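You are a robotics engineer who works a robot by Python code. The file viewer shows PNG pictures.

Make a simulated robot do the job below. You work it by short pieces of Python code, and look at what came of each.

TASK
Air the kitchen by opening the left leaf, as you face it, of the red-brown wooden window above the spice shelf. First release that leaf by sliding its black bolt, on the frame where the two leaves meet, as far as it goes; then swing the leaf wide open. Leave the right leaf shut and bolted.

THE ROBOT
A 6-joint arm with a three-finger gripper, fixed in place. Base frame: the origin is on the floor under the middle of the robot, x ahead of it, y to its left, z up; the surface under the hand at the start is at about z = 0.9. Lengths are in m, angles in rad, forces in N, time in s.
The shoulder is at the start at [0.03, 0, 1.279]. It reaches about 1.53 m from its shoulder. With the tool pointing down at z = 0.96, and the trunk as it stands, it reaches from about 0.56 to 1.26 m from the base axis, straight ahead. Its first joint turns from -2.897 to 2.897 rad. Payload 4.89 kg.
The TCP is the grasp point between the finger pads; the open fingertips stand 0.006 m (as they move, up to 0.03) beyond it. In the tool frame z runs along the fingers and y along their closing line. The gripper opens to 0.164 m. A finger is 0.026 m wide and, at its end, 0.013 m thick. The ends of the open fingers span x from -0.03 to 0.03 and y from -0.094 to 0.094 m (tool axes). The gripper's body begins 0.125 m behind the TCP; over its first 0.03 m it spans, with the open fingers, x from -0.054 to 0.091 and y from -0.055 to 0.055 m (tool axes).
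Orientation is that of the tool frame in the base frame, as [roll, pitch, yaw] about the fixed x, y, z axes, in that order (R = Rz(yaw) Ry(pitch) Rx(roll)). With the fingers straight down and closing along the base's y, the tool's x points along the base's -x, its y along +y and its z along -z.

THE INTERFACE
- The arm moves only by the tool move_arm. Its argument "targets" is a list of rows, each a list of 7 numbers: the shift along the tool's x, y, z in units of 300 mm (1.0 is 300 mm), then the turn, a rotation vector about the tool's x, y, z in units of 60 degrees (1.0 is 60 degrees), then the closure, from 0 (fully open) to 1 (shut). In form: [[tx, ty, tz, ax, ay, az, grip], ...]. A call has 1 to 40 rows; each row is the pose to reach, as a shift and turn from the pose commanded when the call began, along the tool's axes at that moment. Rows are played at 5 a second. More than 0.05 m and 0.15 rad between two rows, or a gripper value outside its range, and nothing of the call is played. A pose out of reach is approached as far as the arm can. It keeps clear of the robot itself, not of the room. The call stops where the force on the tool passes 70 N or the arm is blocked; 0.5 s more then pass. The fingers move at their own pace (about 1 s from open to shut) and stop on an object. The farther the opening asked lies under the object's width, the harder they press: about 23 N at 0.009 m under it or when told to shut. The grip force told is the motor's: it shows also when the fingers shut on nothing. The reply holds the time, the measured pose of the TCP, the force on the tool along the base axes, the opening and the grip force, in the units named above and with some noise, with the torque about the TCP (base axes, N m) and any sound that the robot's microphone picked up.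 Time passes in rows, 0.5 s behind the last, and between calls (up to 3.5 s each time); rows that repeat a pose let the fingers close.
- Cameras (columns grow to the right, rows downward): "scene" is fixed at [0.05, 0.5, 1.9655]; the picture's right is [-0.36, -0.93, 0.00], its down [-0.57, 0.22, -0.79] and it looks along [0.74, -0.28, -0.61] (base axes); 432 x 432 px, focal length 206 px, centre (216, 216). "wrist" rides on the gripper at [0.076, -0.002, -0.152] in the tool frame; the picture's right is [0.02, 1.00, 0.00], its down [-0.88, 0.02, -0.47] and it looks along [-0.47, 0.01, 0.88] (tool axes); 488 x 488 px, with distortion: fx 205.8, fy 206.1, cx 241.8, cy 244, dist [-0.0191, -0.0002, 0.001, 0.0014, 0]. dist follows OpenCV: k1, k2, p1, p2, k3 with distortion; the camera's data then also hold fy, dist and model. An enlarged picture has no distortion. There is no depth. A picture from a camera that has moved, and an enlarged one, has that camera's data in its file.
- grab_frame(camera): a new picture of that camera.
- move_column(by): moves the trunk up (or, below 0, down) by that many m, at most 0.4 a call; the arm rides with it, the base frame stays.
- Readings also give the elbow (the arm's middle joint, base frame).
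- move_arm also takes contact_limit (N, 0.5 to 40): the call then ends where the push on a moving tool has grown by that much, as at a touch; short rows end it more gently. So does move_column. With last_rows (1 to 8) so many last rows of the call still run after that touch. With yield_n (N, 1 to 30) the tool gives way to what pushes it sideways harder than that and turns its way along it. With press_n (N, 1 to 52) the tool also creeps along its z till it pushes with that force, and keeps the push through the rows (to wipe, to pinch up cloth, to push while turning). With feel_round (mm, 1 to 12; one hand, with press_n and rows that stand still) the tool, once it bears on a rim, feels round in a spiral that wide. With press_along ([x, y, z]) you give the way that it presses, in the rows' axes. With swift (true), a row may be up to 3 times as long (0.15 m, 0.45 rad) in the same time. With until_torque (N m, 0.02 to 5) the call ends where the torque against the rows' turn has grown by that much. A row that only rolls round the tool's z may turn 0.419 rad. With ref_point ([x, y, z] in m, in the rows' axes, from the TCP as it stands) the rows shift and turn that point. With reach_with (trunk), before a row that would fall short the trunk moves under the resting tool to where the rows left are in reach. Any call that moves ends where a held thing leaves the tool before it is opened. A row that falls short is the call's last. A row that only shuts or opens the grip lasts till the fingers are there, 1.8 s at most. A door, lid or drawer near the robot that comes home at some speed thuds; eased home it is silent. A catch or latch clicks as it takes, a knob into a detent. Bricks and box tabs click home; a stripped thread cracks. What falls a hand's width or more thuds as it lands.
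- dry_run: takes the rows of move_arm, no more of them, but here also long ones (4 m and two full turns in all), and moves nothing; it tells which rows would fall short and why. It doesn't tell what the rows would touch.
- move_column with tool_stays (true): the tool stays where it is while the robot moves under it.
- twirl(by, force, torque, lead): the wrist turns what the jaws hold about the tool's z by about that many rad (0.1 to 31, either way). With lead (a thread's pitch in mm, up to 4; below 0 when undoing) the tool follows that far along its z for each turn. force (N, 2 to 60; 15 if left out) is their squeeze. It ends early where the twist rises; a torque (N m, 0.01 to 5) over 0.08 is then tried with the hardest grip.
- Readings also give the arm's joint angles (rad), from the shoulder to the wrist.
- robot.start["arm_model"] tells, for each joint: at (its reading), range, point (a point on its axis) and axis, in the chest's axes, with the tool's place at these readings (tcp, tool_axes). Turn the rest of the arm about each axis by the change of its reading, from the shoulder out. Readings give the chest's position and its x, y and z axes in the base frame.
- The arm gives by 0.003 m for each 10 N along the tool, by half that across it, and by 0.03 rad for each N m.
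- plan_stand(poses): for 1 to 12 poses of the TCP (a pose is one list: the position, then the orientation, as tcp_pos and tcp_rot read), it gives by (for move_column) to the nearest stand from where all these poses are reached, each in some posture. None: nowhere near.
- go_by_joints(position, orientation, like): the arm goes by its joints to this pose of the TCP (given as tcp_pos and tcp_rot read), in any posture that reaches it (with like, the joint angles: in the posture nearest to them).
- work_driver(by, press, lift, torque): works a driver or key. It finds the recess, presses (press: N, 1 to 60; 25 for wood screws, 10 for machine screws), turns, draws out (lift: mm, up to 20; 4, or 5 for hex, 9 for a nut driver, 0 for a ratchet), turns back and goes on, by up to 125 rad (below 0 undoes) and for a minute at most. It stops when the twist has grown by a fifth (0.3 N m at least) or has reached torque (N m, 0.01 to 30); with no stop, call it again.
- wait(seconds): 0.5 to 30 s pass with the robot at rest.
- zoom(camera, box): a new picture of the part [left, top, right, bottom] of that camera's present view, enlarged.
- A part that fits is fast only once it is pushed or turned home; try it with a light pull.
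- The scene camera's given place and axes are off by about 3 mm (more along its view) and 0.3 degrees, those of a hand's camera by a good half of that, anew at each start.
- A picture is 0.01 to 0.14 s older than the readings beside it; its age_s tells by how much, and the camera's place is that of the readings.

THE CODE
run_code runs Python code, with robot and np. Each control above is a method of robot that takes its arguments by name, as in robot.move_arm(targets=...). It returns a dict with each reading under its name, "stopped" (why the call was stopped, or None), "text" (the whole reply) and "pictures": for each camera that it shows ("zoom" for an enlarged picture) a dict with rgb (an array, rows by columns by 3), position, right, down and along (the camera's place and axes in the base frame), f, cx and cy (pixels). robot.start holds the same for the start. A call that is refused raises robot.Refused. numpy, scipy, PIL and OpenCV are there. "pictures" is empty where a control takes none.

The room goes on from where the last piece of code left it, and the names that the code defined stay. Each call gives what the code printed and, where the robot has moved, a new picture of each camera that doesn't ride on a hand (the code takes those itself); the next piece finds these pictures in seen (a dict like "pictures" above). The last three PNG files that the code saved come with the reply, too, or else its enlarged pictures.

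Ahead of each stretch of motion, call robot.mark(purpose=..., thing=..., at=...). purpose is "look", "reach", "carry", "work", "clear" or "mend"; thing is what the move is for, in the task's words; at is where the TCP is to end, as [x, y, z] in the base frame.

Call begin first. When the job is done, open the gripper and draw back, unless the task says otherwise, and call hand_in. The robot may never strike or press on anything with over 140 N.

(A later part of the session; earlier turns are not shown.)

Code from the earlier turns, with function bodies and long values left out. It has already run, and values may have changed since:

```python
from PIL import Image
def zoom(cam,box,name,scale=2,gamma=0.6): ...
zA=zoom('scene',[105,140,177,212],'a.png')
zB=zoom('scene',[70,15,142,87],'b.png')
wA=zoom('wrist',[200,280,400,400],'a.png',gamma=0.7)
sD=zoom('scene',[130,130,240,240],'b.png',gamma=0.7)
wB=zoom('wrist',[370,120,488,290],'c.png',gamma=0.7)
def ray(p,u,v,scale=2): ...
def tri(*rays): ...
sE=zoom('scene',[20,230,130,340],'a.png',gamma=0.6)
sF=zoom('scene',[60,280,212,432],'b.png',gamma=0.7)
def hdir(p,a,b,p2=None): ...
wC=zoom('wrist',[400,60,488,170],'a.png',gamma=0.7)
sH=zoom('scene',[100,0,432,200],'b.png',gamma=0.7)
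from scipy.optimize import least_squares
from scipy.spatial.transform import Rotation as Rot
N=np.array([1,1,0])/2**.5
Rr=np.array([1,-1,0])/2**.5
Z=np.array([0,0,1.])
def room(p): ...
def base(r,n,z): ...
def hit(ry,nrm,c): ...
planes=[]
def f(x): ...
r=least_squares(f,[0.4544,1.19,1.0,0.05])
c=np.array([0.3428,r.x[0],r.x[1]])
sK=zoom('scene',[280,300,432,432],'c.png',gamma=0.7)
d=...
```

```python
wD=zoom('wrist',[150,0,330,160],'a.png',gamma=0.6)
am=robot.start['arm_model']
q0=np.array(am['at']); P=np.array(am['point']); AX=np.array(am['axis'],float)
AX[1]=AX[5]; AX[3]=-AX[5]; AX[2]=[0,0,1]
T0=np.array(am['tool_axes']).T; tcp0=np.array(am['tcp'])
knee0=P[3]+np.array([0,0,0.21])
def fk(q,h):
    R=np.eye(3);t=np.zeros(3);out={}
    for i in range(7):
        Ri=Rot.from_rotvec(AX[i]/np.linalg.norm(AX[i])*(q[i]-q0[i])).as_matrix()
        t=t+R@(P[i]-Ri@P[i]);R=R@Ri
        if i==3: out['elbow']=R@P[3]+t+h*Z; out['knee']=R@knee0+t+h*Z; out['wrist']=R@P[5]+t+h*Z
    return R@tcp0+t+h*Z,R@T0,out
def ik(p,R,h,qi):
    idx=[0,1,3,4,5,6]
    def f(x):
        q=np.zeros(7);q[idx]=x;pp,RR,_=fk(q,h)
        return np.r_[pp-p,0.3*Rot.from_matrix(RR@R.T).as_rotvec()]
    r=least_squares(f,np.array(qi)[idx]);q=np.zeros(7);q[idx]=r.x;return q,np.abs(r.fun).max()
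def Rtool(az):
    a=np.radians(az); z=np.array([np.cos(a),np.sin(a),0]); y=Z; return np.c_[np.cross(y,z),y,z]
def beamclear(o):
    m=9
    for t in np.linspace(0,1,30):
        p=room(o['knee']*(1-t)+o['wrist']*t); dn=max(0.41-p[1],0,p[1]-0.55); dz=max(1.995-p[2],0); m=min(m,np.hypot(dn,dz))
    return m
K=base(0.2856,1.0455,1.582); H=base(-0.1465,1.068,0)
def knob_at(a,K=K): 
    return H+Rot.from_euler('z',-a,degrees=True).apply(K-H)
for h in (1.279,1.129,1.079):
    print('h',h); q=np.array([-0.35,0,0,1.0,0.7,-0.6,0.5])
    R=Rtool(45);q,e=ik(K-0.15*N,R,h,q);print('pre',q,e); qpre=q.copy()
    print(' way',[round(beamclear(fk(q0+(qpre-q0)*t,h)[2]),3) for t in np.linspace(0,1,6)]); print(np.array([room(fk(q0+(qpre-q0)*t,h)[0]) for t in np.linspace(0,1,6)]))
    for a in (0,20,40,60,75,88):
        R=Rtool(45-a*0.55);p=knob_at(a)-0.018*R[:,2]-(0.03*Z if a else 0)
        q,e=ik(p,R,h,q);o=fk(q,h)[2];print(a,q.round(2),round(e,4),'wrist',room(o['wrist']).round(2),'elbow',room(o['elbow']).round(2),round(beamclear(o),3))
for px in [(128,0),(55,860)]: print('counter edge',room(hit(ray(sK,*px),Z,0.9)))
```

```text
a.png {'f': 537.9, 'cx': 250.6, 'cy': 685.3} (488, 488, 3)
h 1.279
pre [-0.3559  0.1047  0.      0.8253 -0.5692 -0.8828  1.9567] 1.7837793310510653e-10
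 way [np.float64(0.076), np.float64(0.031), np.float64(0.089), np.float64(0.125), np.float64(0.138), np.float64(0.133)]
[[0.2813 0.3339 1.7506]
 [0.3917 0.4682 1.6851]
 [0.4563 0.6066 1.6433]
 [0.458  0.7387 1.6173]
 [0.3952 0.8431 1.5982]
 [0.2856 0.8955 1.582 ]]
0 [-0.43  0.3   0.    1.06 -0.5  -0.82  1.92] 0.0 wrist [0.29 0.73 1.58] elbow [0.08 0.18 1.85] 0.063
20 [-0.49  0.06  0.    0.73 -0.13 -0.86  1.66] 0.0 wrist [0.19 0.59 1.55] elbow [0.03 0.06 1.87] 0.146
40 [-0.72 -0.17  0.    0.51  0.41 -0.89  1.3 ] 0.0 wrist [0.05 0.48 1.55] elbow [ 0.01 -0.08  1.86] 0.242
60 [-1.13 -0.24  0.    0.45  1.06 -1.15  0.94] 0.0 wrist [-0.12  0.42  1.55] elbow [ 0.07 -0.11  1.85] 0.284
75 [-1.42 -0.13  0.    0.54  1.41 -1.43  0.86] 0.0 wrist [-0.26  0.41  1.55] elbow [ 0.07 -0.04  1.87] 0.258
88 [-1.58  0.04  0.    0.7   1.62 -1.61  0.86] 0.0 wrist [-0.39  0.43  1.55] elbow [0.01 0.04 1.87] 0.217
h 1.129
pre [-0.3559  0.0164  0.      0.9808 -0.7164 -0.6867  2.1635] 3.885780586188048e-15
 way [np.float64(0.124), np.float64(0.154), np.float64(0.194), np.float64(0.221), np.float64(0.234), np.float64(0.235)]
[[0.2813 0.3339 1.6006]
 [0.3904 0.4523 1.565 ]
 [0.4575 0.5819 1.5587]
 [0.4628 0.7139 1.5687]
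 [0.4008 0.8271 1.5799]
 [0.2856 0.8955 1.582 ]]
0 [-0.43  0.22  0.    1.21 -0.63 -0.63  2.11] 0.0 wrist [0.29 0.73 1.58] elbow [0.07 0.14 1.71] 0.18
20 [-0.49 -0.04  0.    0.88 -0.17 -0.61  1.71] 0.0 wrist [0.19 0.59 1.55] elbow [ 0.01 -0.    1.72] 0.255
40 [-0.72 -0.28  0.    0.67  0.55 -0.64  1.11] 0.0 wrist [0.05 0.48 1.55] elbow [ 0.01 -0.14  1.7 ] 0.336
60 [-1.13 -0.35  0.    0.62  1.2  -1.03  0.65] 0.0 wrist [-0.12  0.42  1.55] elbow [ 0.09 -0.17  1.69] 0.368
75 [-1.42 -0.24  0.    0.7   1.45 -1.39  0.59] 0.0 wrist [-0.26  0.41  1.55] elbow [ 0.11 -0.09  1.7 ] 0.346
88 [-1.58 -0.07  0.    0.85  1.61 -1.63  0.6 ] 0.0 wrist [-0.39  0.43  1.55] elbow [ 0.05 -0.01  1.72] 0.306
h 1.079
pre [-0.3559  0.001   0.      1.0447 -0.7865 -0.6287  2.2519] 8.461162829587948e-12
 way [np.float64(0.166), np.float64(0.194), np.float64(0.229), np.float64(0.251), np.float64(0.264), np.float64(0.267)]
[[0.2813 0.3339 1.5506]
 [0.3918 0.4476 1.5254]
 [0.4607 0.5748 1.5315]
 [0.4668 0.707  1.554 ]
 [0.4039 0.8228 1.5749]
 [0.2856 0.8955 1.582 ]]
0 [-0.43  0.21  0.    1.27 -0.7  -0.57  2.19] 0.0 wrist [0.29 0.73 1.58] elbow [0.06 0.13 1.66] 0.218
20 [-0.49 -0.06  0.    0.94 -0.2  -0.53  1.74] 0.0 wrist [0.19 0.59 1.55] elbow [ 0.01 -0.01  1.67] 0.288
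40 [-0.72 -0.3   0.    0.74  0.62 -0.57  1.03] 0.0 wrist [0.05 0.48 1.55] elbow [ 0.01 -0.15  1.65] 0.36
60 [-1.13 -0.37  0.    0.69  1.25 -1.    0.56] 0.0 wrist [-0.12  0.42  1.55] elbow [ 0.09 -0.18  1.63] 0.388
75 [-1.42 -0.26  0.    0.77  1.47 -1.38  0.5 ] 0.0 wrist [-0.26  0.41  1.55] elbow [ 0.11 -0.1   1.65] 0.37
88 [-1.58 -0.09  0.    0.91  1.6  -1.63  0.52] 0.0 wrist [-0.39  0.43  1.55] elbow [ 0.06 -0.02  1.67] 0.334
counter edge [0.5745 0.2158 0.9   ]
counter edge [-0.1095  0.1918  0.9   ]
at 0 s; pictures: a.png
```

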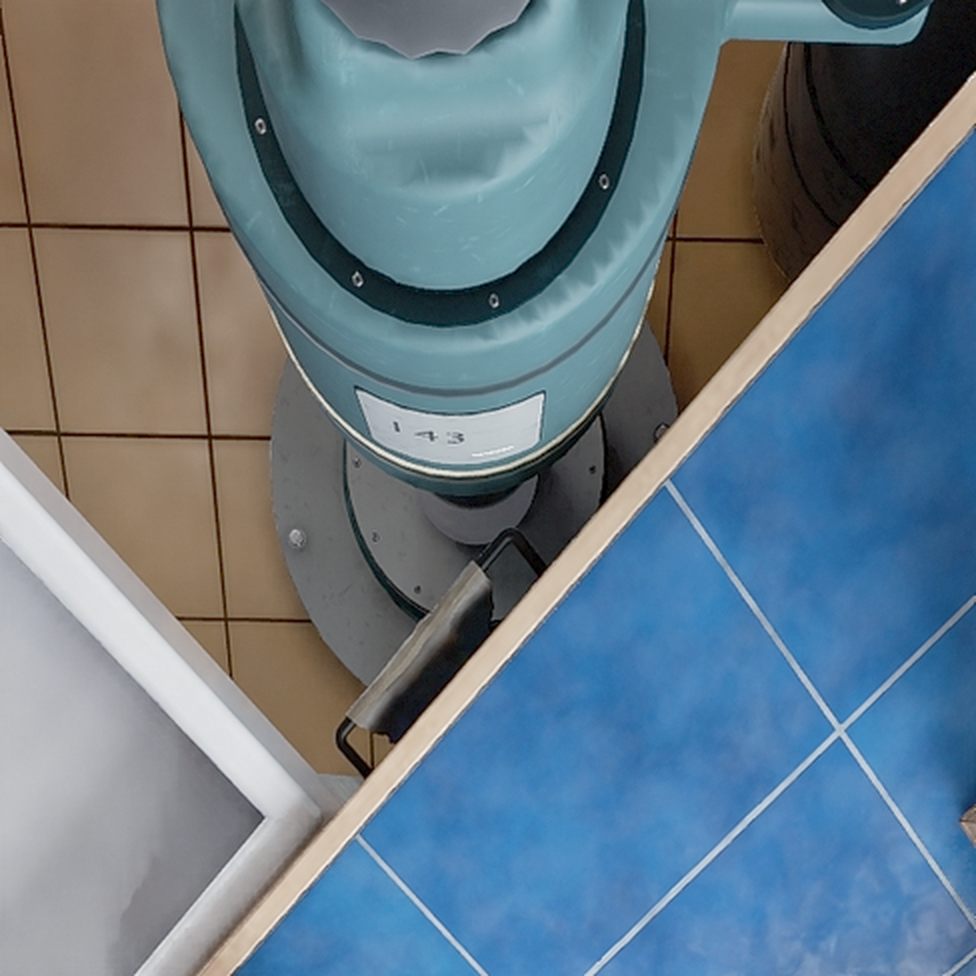

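```python
wE=zoom('wrist',[250,0,350,70],'a.png',gamma=0.6)
sL=zoom('scene',[270,350,352,432],'b.png',gamma=0.6)
def axdist(ry):
    o,d=ry; c=np.array([0.03,0]); t=(c-o[:2])@d[:2]/(d[:2]@d[:2]); p=o+t*d; return round(float(np.linalg.norm(p[:2]-c)),4),p
for px in [(160,10),(200,140),(270,310),(720,50),(690,170),(655,280)]: print('w',px,axdist(ray(wD,*px)))
for px in [(98,780),(110,690),(160,600)]: print('s',px,axdist(ray(sK,*px)))
for px in [(976,72),(680,412),(200,972)]: print('edge',room(hit(ray(wD,*px),Z,0.9)))
def cyl(ry,rad):
    o,d=ry;c=np.array([0.03,0]);a=d[:2]@d[:2];b=2*(o[:2]-c)@d[:2];cc=(o[:2]-c)@(o[:2]-c)-rad**2
    return o+d*(-b-np.sqrt(b*b-4*a*cc))/2/a
print('screws',tri(ray(wD,494,300),ray(sK,293,642)),tri(ray(wD,357,279),ray(sK,304,506)),tri(ray(wD,604,182),ray(sK,392,821)))
print('rail',room(tri(ray(wD,515,535),ray(sK,122,525))[0]))
for z in (1.0,1.1,1.2): print('bracket',z,hit(ray(wD,918,42),Z,z),room(hit(ray(wD,918,42),Z,z)))
```

```text
a.png {'f': 968.8, 'cx': -37.8, 'cy': 1245.5} (488, 488, 3)
b.png {'f': 1082.5, 'cx': -284.5, 'cy': -706.0} (432, 432, 3)
w (160, 10) (0.1208, array([ 0.0859, -0.1071,  1.2679]))
w (200, 140) (0.1278, array([ 0.0917, -0.1119,  1.1862]))
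w (270, 310) (0.1325, array([ 0.0958, -0.115 ,  0.9986]))
w (720, 50) (0.1307, array([0.0686, 0.1249, 1.2122]))
w (690, 170) (0.1333, array([0.0705, 0.127 , 1.1143]))
w (655, 280) (0.1323, array([0.0697, 0.1262, 0.9758]))
s (98, 780) (0.0622, array([0.092 , 0.0053, 0.3971]))
s (110, 690) (0.1022, array([0.1308, 0.0169, 0.5846]))
s (160, 600) (0.1197, array([0.1473, 0.024 , 0.8091]))
edge [-0.2738  0.1942  0.9   ]
edge [-0.0301  0.1929  0.9   ]
edge [0.5168 0.1946 0.9   ]
screws (array([0.0831, 0.0254, 0.9767]), [0.0018, 0.0018]) (array([ 0.1135, -0.0363,  1.0255]), [0.0312, 0.0312]) (array([0.023 , 0.076 , 1.0312]), [0.0249, 0.0249])
rail [0.1009 0.1628 0.8726]
bracket 1.0 [-0.026   0.2655  1.    ] [-0.2061  0.1693  1.    ]
bracket 1.1 [0.0166 0.24   1.1   ] [-0.158   0.1814  1.1   ]
bracket 1.2 [0.0592 0.2145 1.2   ] [-0.1098  0.1935  1.2   ]
at 0 s; pictures: a.png, b.png
```

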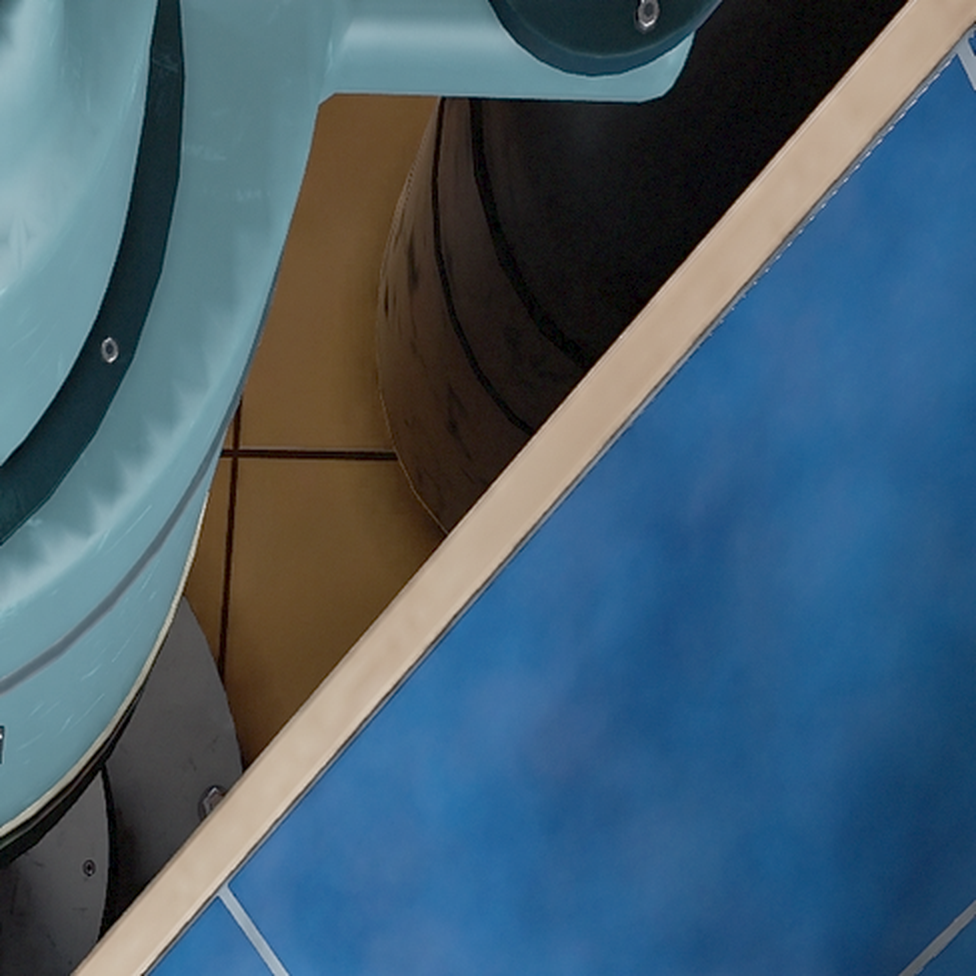

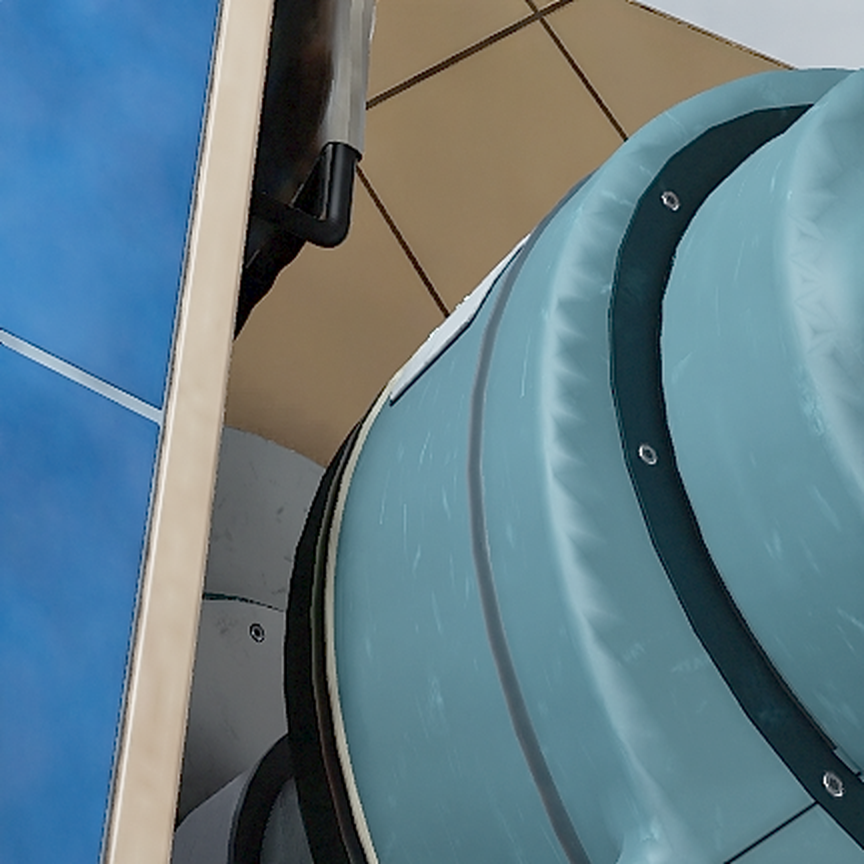

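```python
robot.mark(purpose='reach',thing='black bolt of the left leaf',at=[0.4356,0.0371,1.591])
r=robot.move_column(by=-0.16); print(r['text'])
w=robot.grab_frame(camera='wrist')['pictures']['wrist']; Image.fromarray(w['rgb']).resize((976,976),Image.LANCZOS).save('w.png')
sc=robot.grab_frame(camera='scene')['pictures']['scene']; print(sc['position'])
def cur(r): return np.array(r['tcp_pos']),Rot.from_euler('xyz',r['tcp_rot']).as_matrix()
def rows(p0,R0,poses):
    return [list(map(float,np.r_[R0.T@(p-p0)/0.3,Rot.from_matrix(R0.T@R).as_rotvec()/(np.pi/3),g])) for p,R,g in poses]
p0,R0=cur(r)
print(robot.dry_run(targets=rows(p0,R0,[(K-0.14*N,Rtool(45),0),(K-0.018*N,Rtool(45),0)]))['text'])
```

```text
time: 2.5
tcp_pos: [0.4338, 0.0367, 1.5927]
tcp_rot: [3.141, -0.001, 3.141]
ft_force: [-0.5, 0.1, 0.3]
moment: [-0.01, 0.03, -0.01]
width: 0.1637
gripper_force: 0.1
joint angles: [-0.091, -0.34, 0.0, 1.175, 0.0, 1.571, 0.091]
elbow: [-0.1655, -0.02, 1.6779]
trunk travel left (down, up): [-0.166, 0.224]
chest position: [0.0005, 0.0002, 1.1194]
chest axes: [[1.0, 0.0, 0.0], [0.0, 1.0, 0.0], [0.0, 0.0, 1.0]]
[0.05   0.5    1.9655]
every row is in reach
at 3 s; pictures: scene, w.png
```

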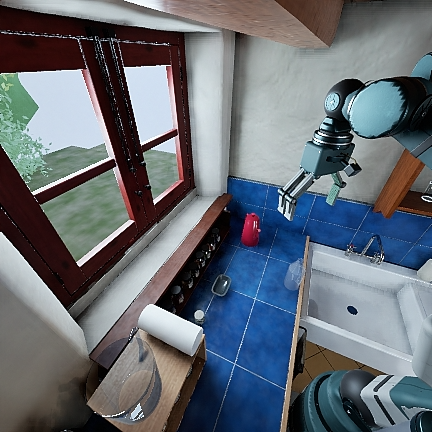

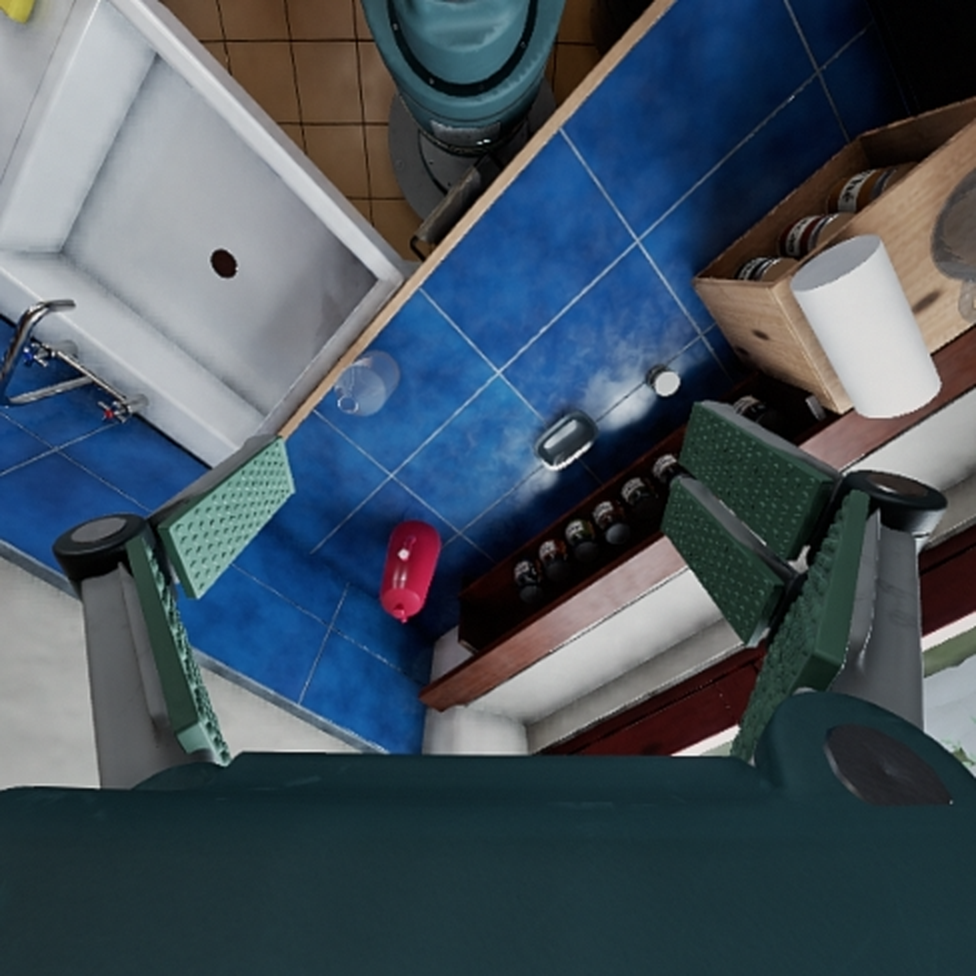

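```python
w2A=zoom('wrist',[380,105,488,213],'a.png',gamma=1.0)
h=1.1194
pre=K-0.15*N
q,e=ik(pre,Rtool(45),h,[-0.35,0,0,1.0,-0.7,-0.7,2.1]);print(q,e)
robot.mark(purpose='reach',thing='black bolt of the left leaf',at=list(map(float,pre)))
r=robot.go_by_joints(position=list(map(float,pre)),orientation=list(map(float,Rot.from_matrix(Rtool(45)).as_euler('xyz'))),like=list(map(float,q)))
print(r['text'])
w3=robot.grab_frame(camera='wrist')['pictures']['wrist']; Image.fromarray(w3['rgb']).resize((976,976),Image.LANCZOS).save('w.png')
```

```text
a.png {'f': 865.6, 'cx': -585.1, 'cy': 613.8} (488, 488, 3)
[-0.3559  0.0129  0.      0.9926 -0.7289 -0.6752  2.1795] 3.788422103620029e-12
time: 6.0
tcp_pos: [0.8351, 0.4322, 1.5814]
tcp_rot: [1.568, 0.0, 2.36]
ft_force: [0.1, -0.5, 0.4]
moment: [0.01, 0.02, -0.01]
width: 0.1641
gripper_force: 0.1
joint angles: [-0.354, 0.007, 0.0, 1.812, 1.578, 0.433, -0.007]
elbow: [0.037, -0.0011, 1.7091]
trunk travel left (down, up): [-0.166, 0.224]
chest position: [0.0003, 0.0003, 1.1193]
chest axes: [[1.0, 0.0, 0.0002], [0.0, 1.0, 0.0], [-0.0002, 0.0, 1.0]]
at 6 s; pictures: scene, a.png, w.png
```

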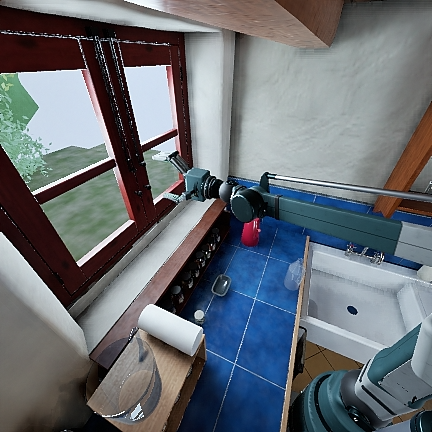

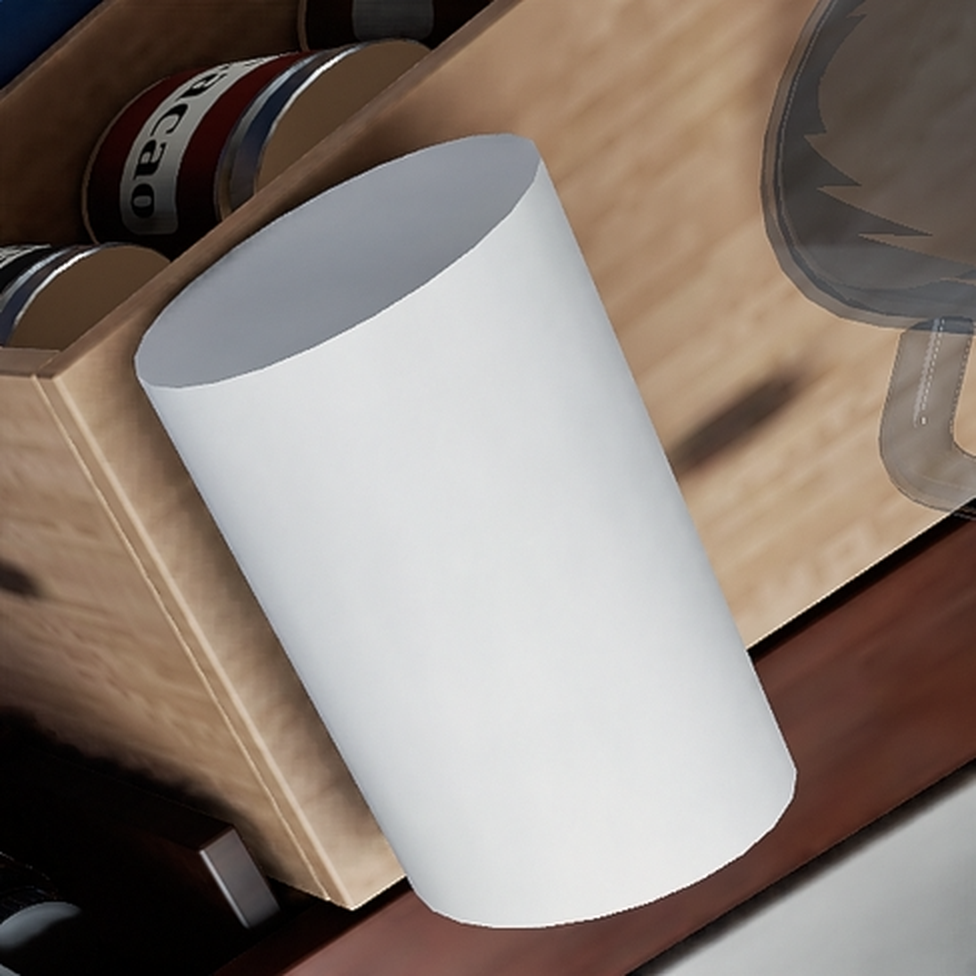

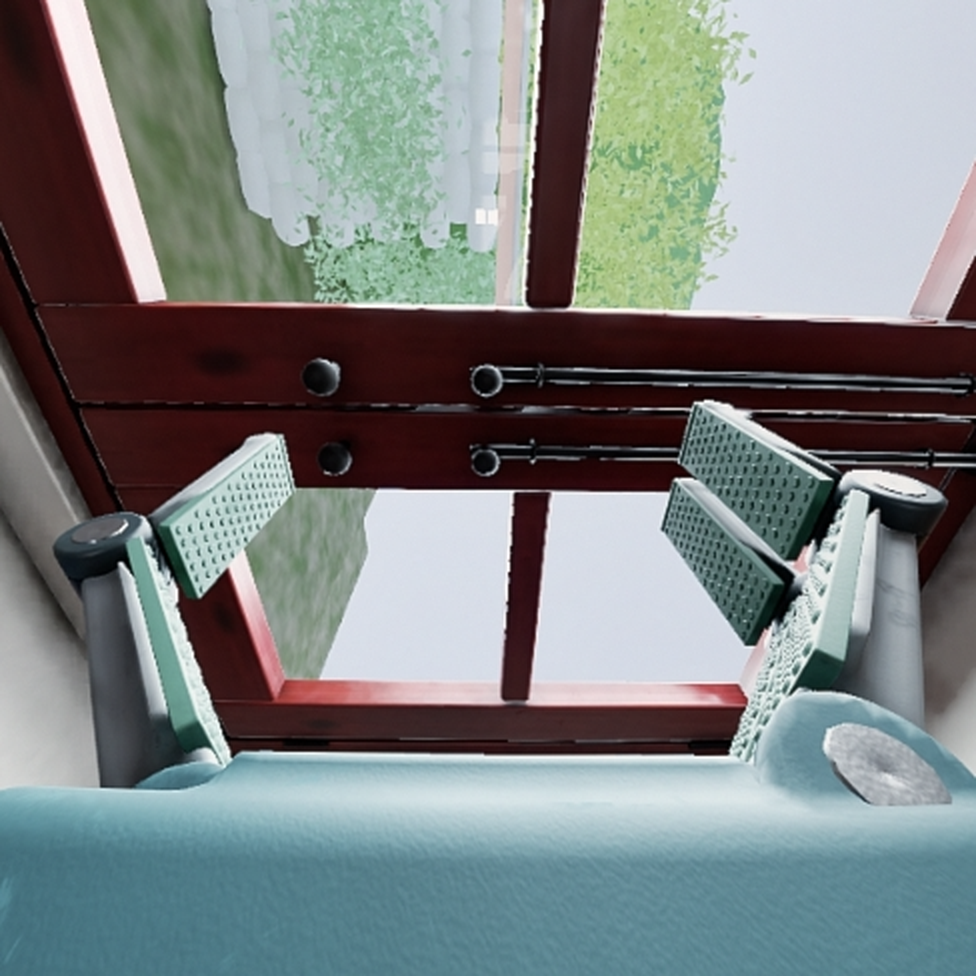

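```python
w3A=zoom('wrist',[205,168,287,250],'a.png',gamma=0.6)
w3B=zoom('wrist',[120,165,202,247],'b.png',gamma=0.6)
w3C=zoom('wrist',[5,135,125,255],'c.png',gamma=0.6)
print({a:b for a,b in w3A.items() if a!='rgb'})
```

```text
a.png {'f': 1219.7, 'cx': 219.2, 'cy': 452.0} (488, 488, 3)
b.png {'f': 1201.9, 'cx': 720.7, 'cy': 468.8} (488, 488, 3)
c.png {'f': 778.6, 'cx': 933.4, 'cy': 437.7} (488, 488, 3)
{'position': array([0.6731, 0.376 , 1.5797]), 'right': array([-0.0173,  0.0132,  0.9997]), 'down': array([ 0.2904, -0.9568,  0.0177]), 'along': array([0.9568, 0.2907, 0.0126]), 'f': 1219.7, 'cx': 219.2, 'cy': 452.0, 'age_s': 0.121}
at 6 s; pictures: a.png, b.png, c.png
```

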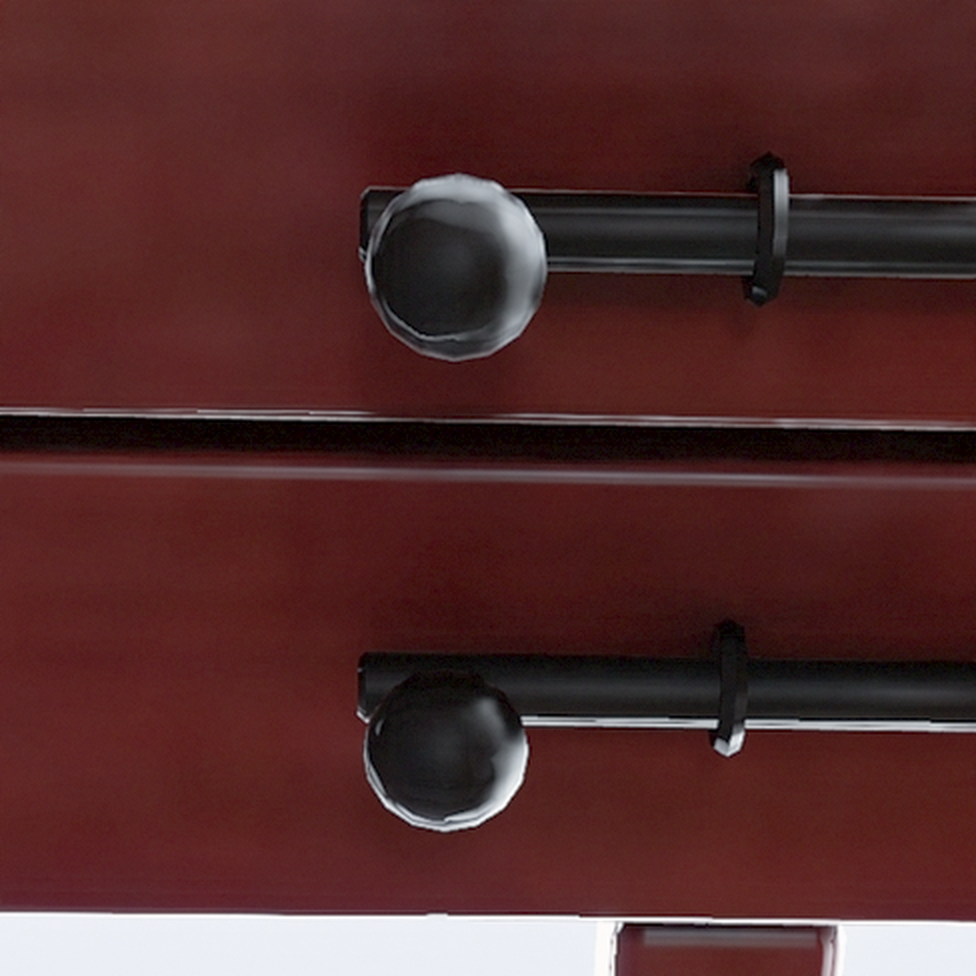

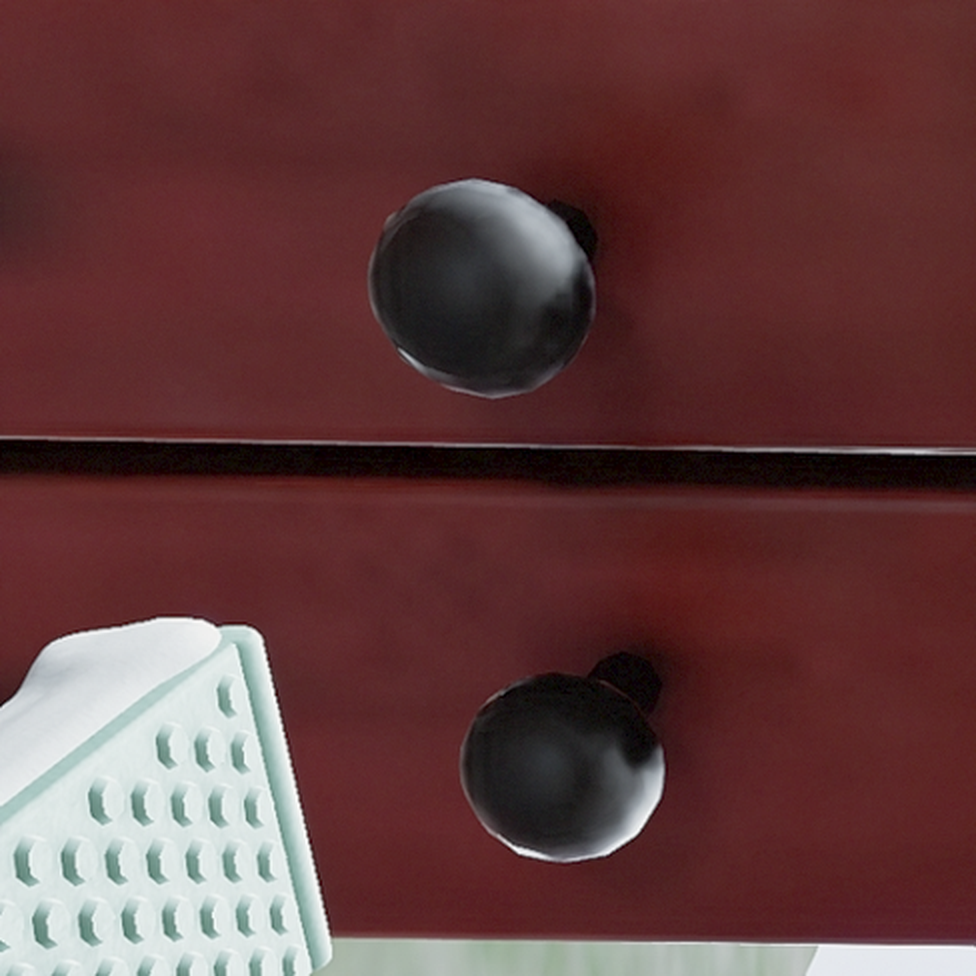

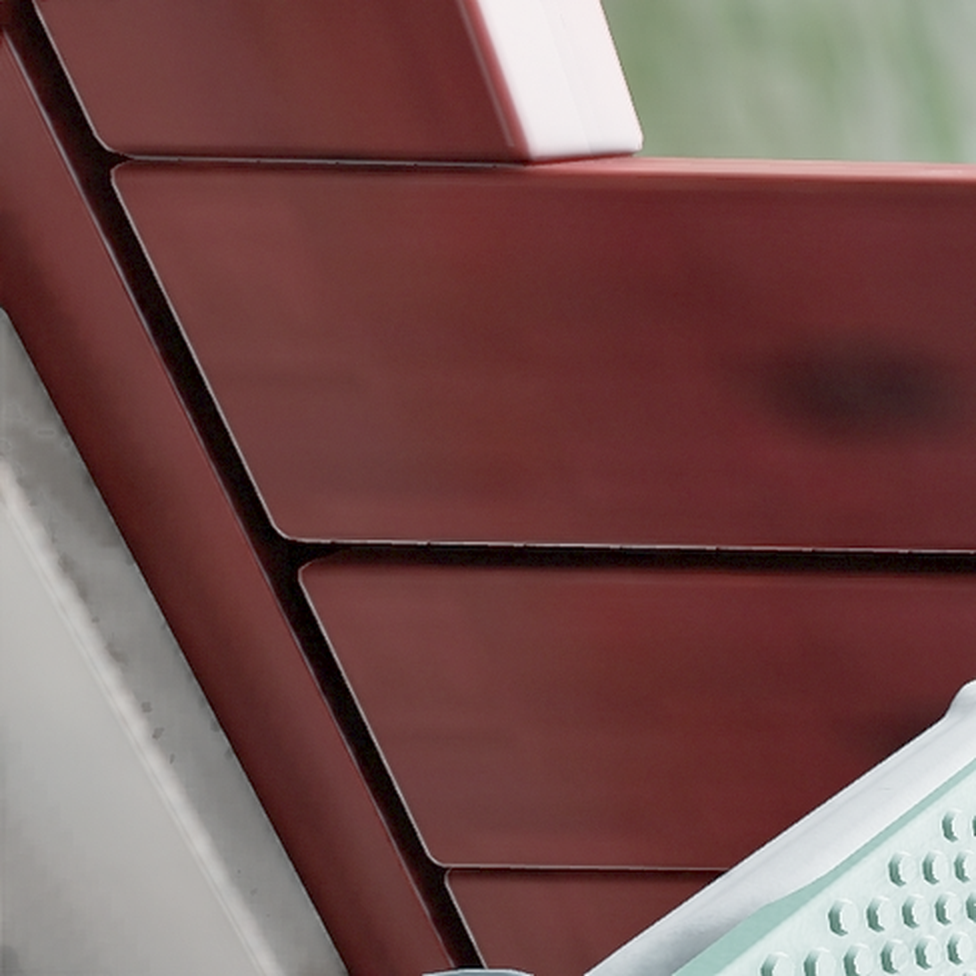

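```python
obs={'Lbolt':[(zA,346,358),(w3A,456,267)],'Rbolt':[(zA,465,290),(w3A,446,750)],
'Lpull':[(zA,418,645),(w3B,483,288)],'Rpull':[(zA,524,568),(w3B,563,767),(wA,838,521)],
'Rfoot':[(zA,467,555),(w3B,624,686)],
'Lring':[(zA,270,247),(w3A,768,229)],
'gapB':[(sD,144,738),(wA,751,292),(w3C,290,552)],
'RstileB':[(sD,212,676),(wA,676,337),(w3C,440,868)],
'LstileB':[(sD,67,808),(w3C,110,158)],
'LglassBR':[(sD,37,719),(w3C,522,163)],
'Lknot':[(sD,66,614),(w3C,868,387)],
'RleafBR':[(wA,348,519),(sD,474,444)],'glassBR':[(wA,426,565),(sD,418,399)],'glassBL':[(wA,714,409),(sD,191,586)],'shelfc':[(wA,67,392),(sD,807,511)],
'LleafBL':[(wB,789,654),(sE,402,506)],'hingeB':[(wB,918,705),(sE,340,422)],'shLb':[(wB,733,294),(sF,166,439)],'shLf':[(wB,688,184),(sF,272,507)],
'boxFR':[(wB,147,138),(sF,822,311),(w2A,42,377)],'boxBL':[(wB,856,45),(sF,151,707),(wC,798,602)],'boxBR':[(wB,326,430),(w2A,354,909)],
'rollend':[(wB,273,81),(sF,779,352),(w2A,338,261)]}
def iswrist(p): return abs(p['position'][2]-1.9655)>1e-3 or abs(p['position'][1]-0.5)>1e-3
cal=np.zeros(12)
def cray(p,u,v,c=None,scale=2):
    c=cal if c is None else c
    x=c[6:] if iswrist(p) else c[:6]
    M=np.c_[p['right'],p['down'],p['along']]
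    d=np.array([(u/scale-p['cx'])/p['f'],(v/scale-p['cy'])/p['f'],1]);d=M@Rot.from_rotvec(x[3:]).apply(d)
    return np.array(p['position'])+M@x[:3],d/np.linalg.norm(d)
sig=np.r_[.003,.003,.005,.004,.004,.004,.0017,.0017,.003,.0025,.0025,.0025]
def res(c):
    out=list(c/sig);X={}
    for k,o in obs.items():
        rs=[cray(*a,c=c) for a in o];x,_=tri(*rs);X[k]=room(x)
        for (oo,d) in rs: out+=list(np.cross((x-oo)/np.linalg.norm(x-oo),d)/0.0015)
    for grp,i,s in [(['gapB','RstileB','LstileB','RleafBR','LleafBL'],2,.002),(['gapB','RstileB','LstileB','RleafBR','LleafBL','Rfoot','Lknot','LglassBR','glassBR','glassBL'],1,.003),(['Lbolt','Rbolt'],1,.001),(['Lpull','Rpull'],1,.001),(['boxFR','boxBL'],2,.002),(['shelfc','shLb','shLf'],2,.004)]:
        v=np.array([X[k][i] for k in grp]);out+=list((v-v.mean())/s)
    return np.array(out)
f_=least_squares(res,np.zeros(12),x_scale=sig);cal=f_.x;print(cal,np.sqrt((f_.fun**2).mean()))
for k,o in obs.items():
    x,e=tri(*[cray(*a) for a in o]);print(k,room(x),e,' raw',room(tri(*[ray(*a) for a in o])[0]))
planes=[]
for p,a,b in [(sF,(530,139),(806,270)),(sF,(450,275),(745,432)),(wB,(186,150),(352,420)),(wB,(365,24),(528,340)),(w2A,(139,378),(415,893)),(w2A,(541,156),(796,768))]:
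    o,d1=cray(p,*a);_,d2=cray(p,*b); n=np.cross(d1,d2);n/=np.linalg.norm(n);planes.append((o,n))
rr=least_squares(f,[0.4544,1.19,1.0,0.05]);print('roll',rr.x,rr.fun,'top',rr.x[1]+rr.x[3])
```

```text
[ 0.0005  0.0011 -0.005   0.001   0.0055 -0.0002  0.0004  0.0012  0.0003
 -0.0023 -0.0006  0.0005] 0.4845238081851499
Lbolt [0.283  1.0373 1.5847] [0.0003, 0.0003]  raw [0.2818 1.0413 1.5842]
Rbolt [0.347  1.037  1.5849] [0.0003, 0.0003]  raw [0.3463 1.0416 1.5843]
Lpull [0.2828 1.0383 1.4653] [0.0001, 0.0001]  raw [0.2825 1.0443 1.4632]
Rpull [0.3479 1.0395 1.4647] [0.0003, 0.0005, 0.0003]  raw [0.3473 1.0443 1.4621]
Rfoot [0.3472 1.0676 1.4648] [0.0001, 0.0001]  raw [0.3483 1.0754 1.4621]
Lring [0.2815 1.0571 1.6241] [0.0006, 0.0006]  raw [0.2799 1.0604 1.6239]
gapB [0.3134 1.0658 1.249 ] [0.001, 0.001, 0.0006]  raw [0.3126 1.0709 1.2448]
RstileB [0.3892 1.0651 1.2505] [0.0005, 0.0001, 0.0005]  raw [0.3892 1.0711 1.2455]
LstileB [0.2384 1.0705 1.2452] [0.0004, 0.0004]  raw [0.2369 1.075  1.2434]
LglassBR [0.2378 1.0725 1.3213] [0.0002, 0.0002]  raw [0.2365 1.0774 1.3193]
Lknot [0.2775 1.0669 1.3791] [0.0007, 0.0007]  raw [0.277  1.0732 1.3764]
RleafBR [0.7773 1.0688 1.2408] [0.0001, 0.0001]  raw [0.7843 1.0814 1.2301]
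glassBR [0.697  1.0702 1.3255] [0.0008, 0.0008]  raw [0.7022 1.0815 1.3168]
glassBL [0.3913 1.0687 1.3271] [0.0004, 0.0004]  raw [0.391  1.075  1.3226]
shelfc [0.9382 0.8027 1.1463] [0.0001, 0.0001]  raw [0.9516 0.8147 1.1306]
LleafBL [-0.1441  1.0689  1.2454] [0.001, 0.001]  raw [-0.1461  1.0688  1.2462]
hingeB [-0.1447  1.0636  1.3207] [0.0002, 0.0002]  raw [-0.1465  1.0632  1.3216]
shLb [-0.2567  0.8963  1.138 ] [0.0003, 0.0003]  raw [-0.2579  0.8957  1.1402]
shLf [-0.2565  0.8086  1.1397] [0.0001, 0.0001]  raw [-0.2574  0.808   1.1422]
boxFR [-0.0295  0.5589  1.1417] [0.0021, 0.0011, 0.0018]  raw [-0.031   0.5591  1.142 ]
boxBL [-0.348   0.7963  1.1433] [0.0004, 0.0003, 0.0006]  raw [-0.3484  0.7942  1.1461]
boxBR [-0.029   0.7956  1.1461] [0.0004, 0.0004]  raw [-0.031   0.793   1.1459]
rollend [-0.0781  0.563   1.1924] [0.0009, 0.0004, 0.0011]  raw [-0.0793  0.563   1.1931]
roll [0.4507 1.1896 0.7851 0.045 ] [ 0.0001  0.0002  0.0001  0.0002  0.0005 -0.0004 -0.     -0.     -0.0004
  0.0001  0.     -0.0003] top 1.2345895444203632
at 6 s; pictures: none, as the robot has not moved
```

```python
K=base(0.283,1.0378,1.5847)
cmd=[pre.copy(),Rtool(45),0.0]
def ease(t): return t*t*(3-2*t)
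def play(poses,**kw):
    r=robot.move_arm(targets=rows(cmd[0],cmd[1],poses),**kw)
    cmd[:]=[poses[-1][0].copy(),poses[-1][1].copy(),poses[-1][2]]
    print(r['text']); return r
tgt=K-0.062*N
n=7
poses=[(pre+(tgt-pre)*ease((i+1)/n),Rtool(45),0.72*min(1,(i+1)/5)) for i in range(n)]
robot.mark(purpose='reach',thing='black bolt of the left leaf',at=list(map(float,tgt)))
r=play(poses)
w4=robot.grab_frame(camera='wrist')['pictures']['wrist']; Image.fromarray(w4['rgb']).resize((976,976),Image.LANCZOS).save('w.png')
w4A=zoom('wrist',[180,175,310,305],'a.png',gamma=0.7)
s4=zoom('scene',[115,140,197,222],'b.png',gamma=0.7)
```

```text
time: 7.6
tcp_pos: [0.8921, 0.4899, 1.5861]
tcp_rot: [1.573, -0.001, 2.352]
ft_force: [0.7, 0.9, -1.0]
moment: [-0.01, -0.01, 0.04]
width: 0.0456
gripper_force: 0.0
joint angles: [-0.408, 0.127, 0.0, 1.794, 1.566, 0.374, 0.003]
elbow: [0.0982, 0.0328, 1.7057]
joints allow a turn about the tool's z of: [2.967, -2.967]
trunk travel left (down, up): [-0.166, 0.224]
chest position: [0.0006, 0.0003, 1.1193]
chest axes: [[1.0, 0.0, -0.0002], [0.0, 1.0, -0.0001], [0.0002, 0.0001, 1.0]]
a.png {'f': 769.2, 'cx': 232.2, 'cy': 259.2} (488, 488, 3)
b.png {'f': 1082.5, 'cx': 532.1, 'cy': 400.4} (432, 432, 3)
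at 8 s; pictures: scene, w.png, a.png, b.png
```

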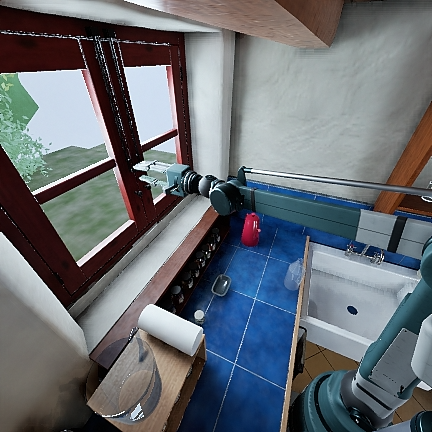

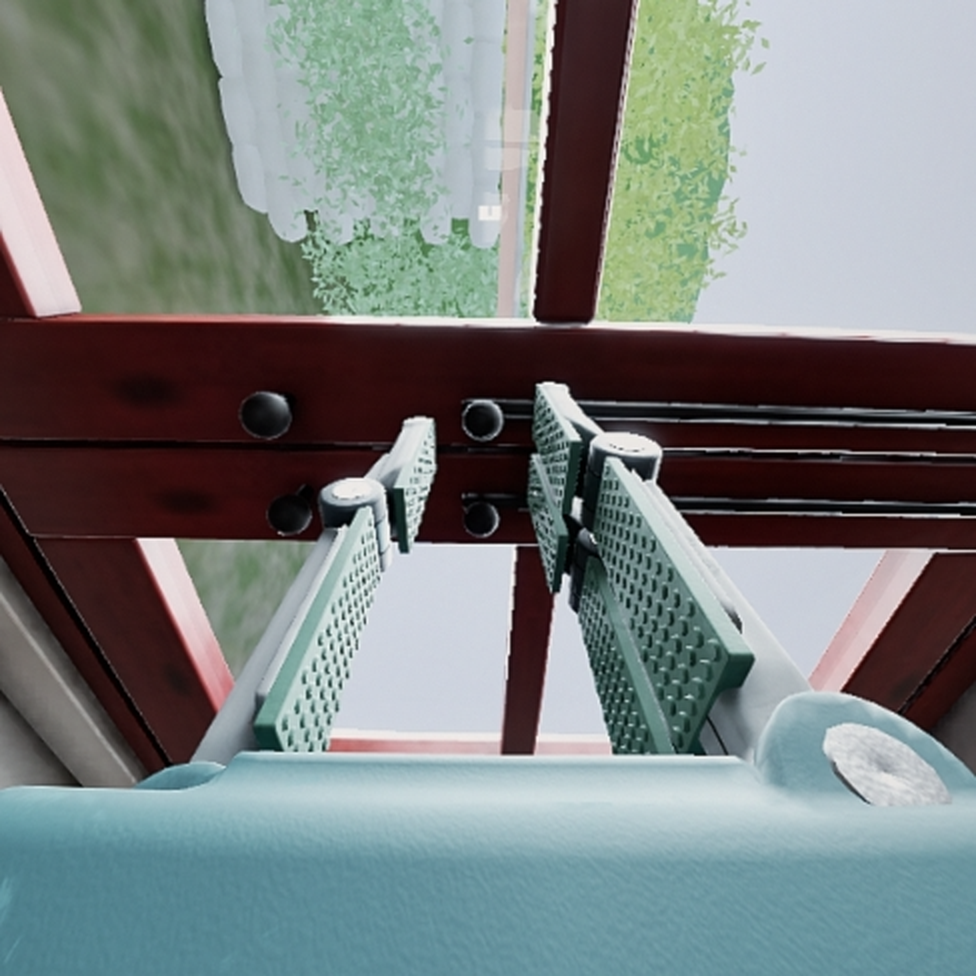

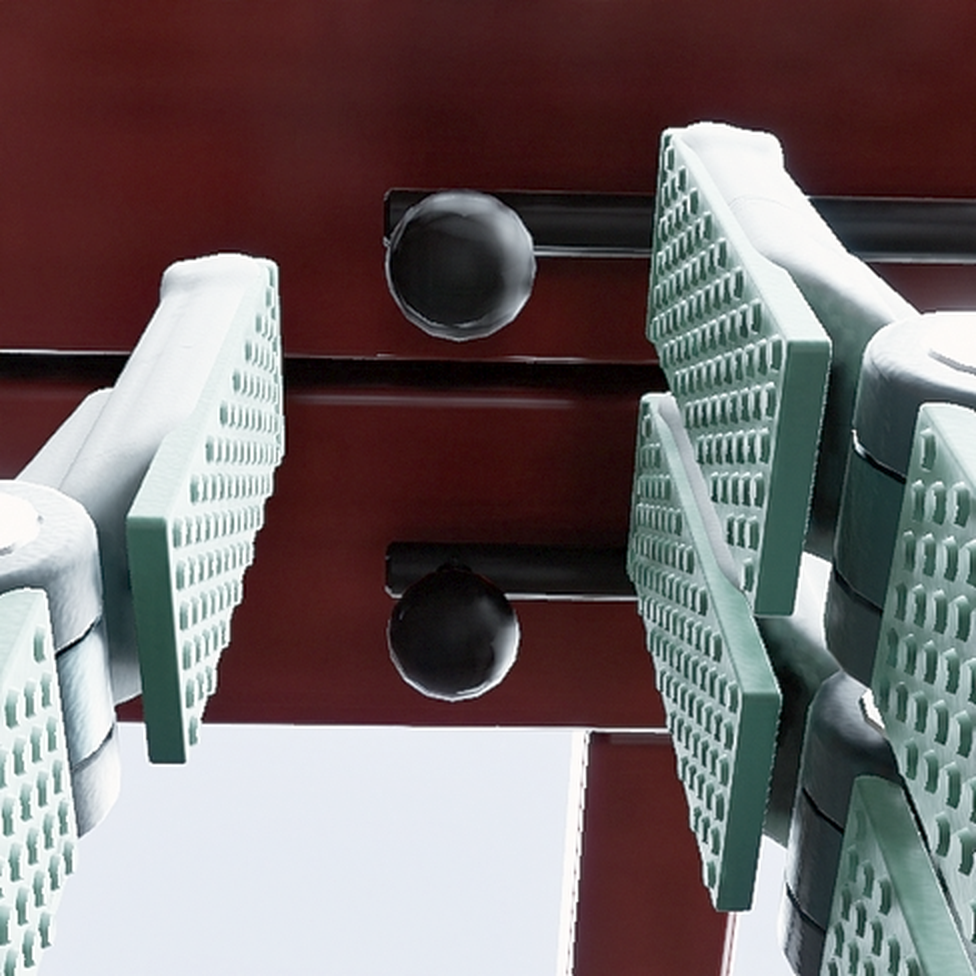

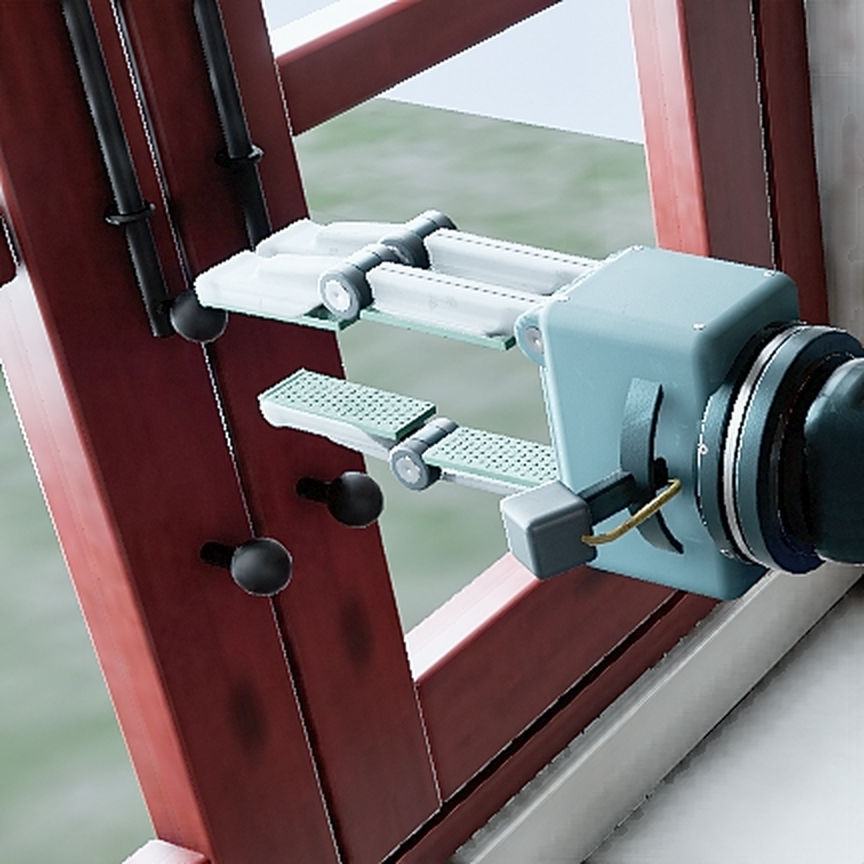

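```python
p0,R0=cur(r)
def tool(x): return R0.T@(x-p0)
for nm,a,b in [('low tip near',(277,262),(260,399)),('low tip far',(284,455),(303,369)),('up tip near',(663,132),(198,303))]:
    x,e=tri(cray(w4A,*a),cray(s4,*b));print(nm,tool(x),e)
for px,xx in [((277,262),0.013),((284,455),-0.013),((663,132),0.03),((628,565),-0.03)]:
    print(tool(hit(cray(w4A,*px),R0[:,0],p0@R0[:,0]+xx)))
x,e=tri(cray(w4A,461,265),cray(zA,346,358),cray(w3A,456,267));print(room(x),tool(x),e)
x,e=tri(cray(w4A,461,265),cray(w3A,456,267));print(room(x),tool(x),e)
x,e=tri(cray(w4A,454,634),cray(w3A,446,750));print(room(x),tool(x),e)
print(room(p0), 148/2/769.2*((K-w4A['position'])@w4A['along']))
```

```text
low tip near [ 0.0165 -0.0236  0.0219] [0.0004, 0.0004]
low tip far [-0.0098 -0.0232  0.0223] [0.0003, 0.0003]
up tip near [0.0311 0.0221 0.027 ] [0.0004, 0.0004]
[ 0.013  -0.0244  0.031 ]
[-0.013  -0.0242  0.0294]
[0.03   0.0226 0.0323]
[-0.03    0.0227  0.0317]
[0.2823 1.037  1.5848] [ 0.0023 -0.0012  0.0598] [0.0009, 0.0006, 0.0005]
[0.2858 1.0497 1.5847] [-0.0011 -0.0012  0.0725] [0.0, 0.0]
[0.3516 1.0476 1.5849] [-0.0669 -0.001   0.0707] [0.0, 0.0]
[0.2844 0.9772 1.5861] 0.021556236321947236
at 8 s; pictures: none, as the robot has not moved
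```

```python
G=K-0.017*N
robot.mark(purpose='reach',thing='black bolt of the left leaf',at=list(map(float,G)))
a=cmd[0].copy();n=5
r=play([(a+(G-a)*(i+1)/n,Rtool(45),0.72) for i in range(n)],contact_limit=8)
if r['stopped'] is None:
    r=play([(G,Rtool(45),1.0)])
w5A=zoom('wrist',[180,175,310,305],'a.png',gamma=0.7)
s5=zoom('scene',[115,140,187,212],'b.png',gamma=0.7)
```

```text
time: 9.9
tcp_pos: [0.9229, 0.5207, 1.5861]
tcp_rot: [1.573, -0.001, 2.352]
ft_force: [-0.4, -0.2, -0.3]
moment: [0.02, 0.0, -0.03]
width: 0.0456
gripper_force: 0.1
joint angles: [-0.429, 0.195, 0.0, 1.782, 1.566, 0.353, 0.003]
elbow: [0.1322, 0.0472, 1.7004]
joints allow a turn about the tool's z of: [2.967, -2.967]
trunk travel left (down, up): [-0.166, 0.224]
chest position: [0.0004, 0.0001, 1.1193]
chest axes: [[1.0, 0.0, 0.0001], [0.0, 1.0, 0.0001], [-0.0001, -0.0001, 1.0]]
time: 11.0
tcp_pos: [0.9229, 0.5208, 1.5859]
tcp_rot: [1.573, -0.001, 2.352]
ft_force: [-0.1, -0.5, -0.4]
mean force: [-0.27, -0.29, 0.29]
moment: [-0.01, 0.03, 0.0]
width: 0.0211
gripper_force: 23.0
joint angles: [-0.429, 0.195, 0.0, 1.782, 1.567, 0.353, 0.005]
elbow: [0.1345, 0.0471, 1.702]
joints allow a turn about the tool's z of: [2.967, -2.967]
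trunk travel left (down, up): [-0.166, 0.224]
chest position: [0.0005, 0.0002, 1.1193]
chest axes: [[1.0, 0.0, 0.0], [0.0, 1.0, 0.0], [0.0, 0.0, 1.0]]
a.png {'f': 769.2, 'cx': 232.2, 'cy': 259.2} (488, 488, 3)
b.png {'f': 1232.8, 'cx': 606.0, 'cy': 456.0} (432, 432, 3)
at 11 s; pictures: scene, a.png, b.png
```

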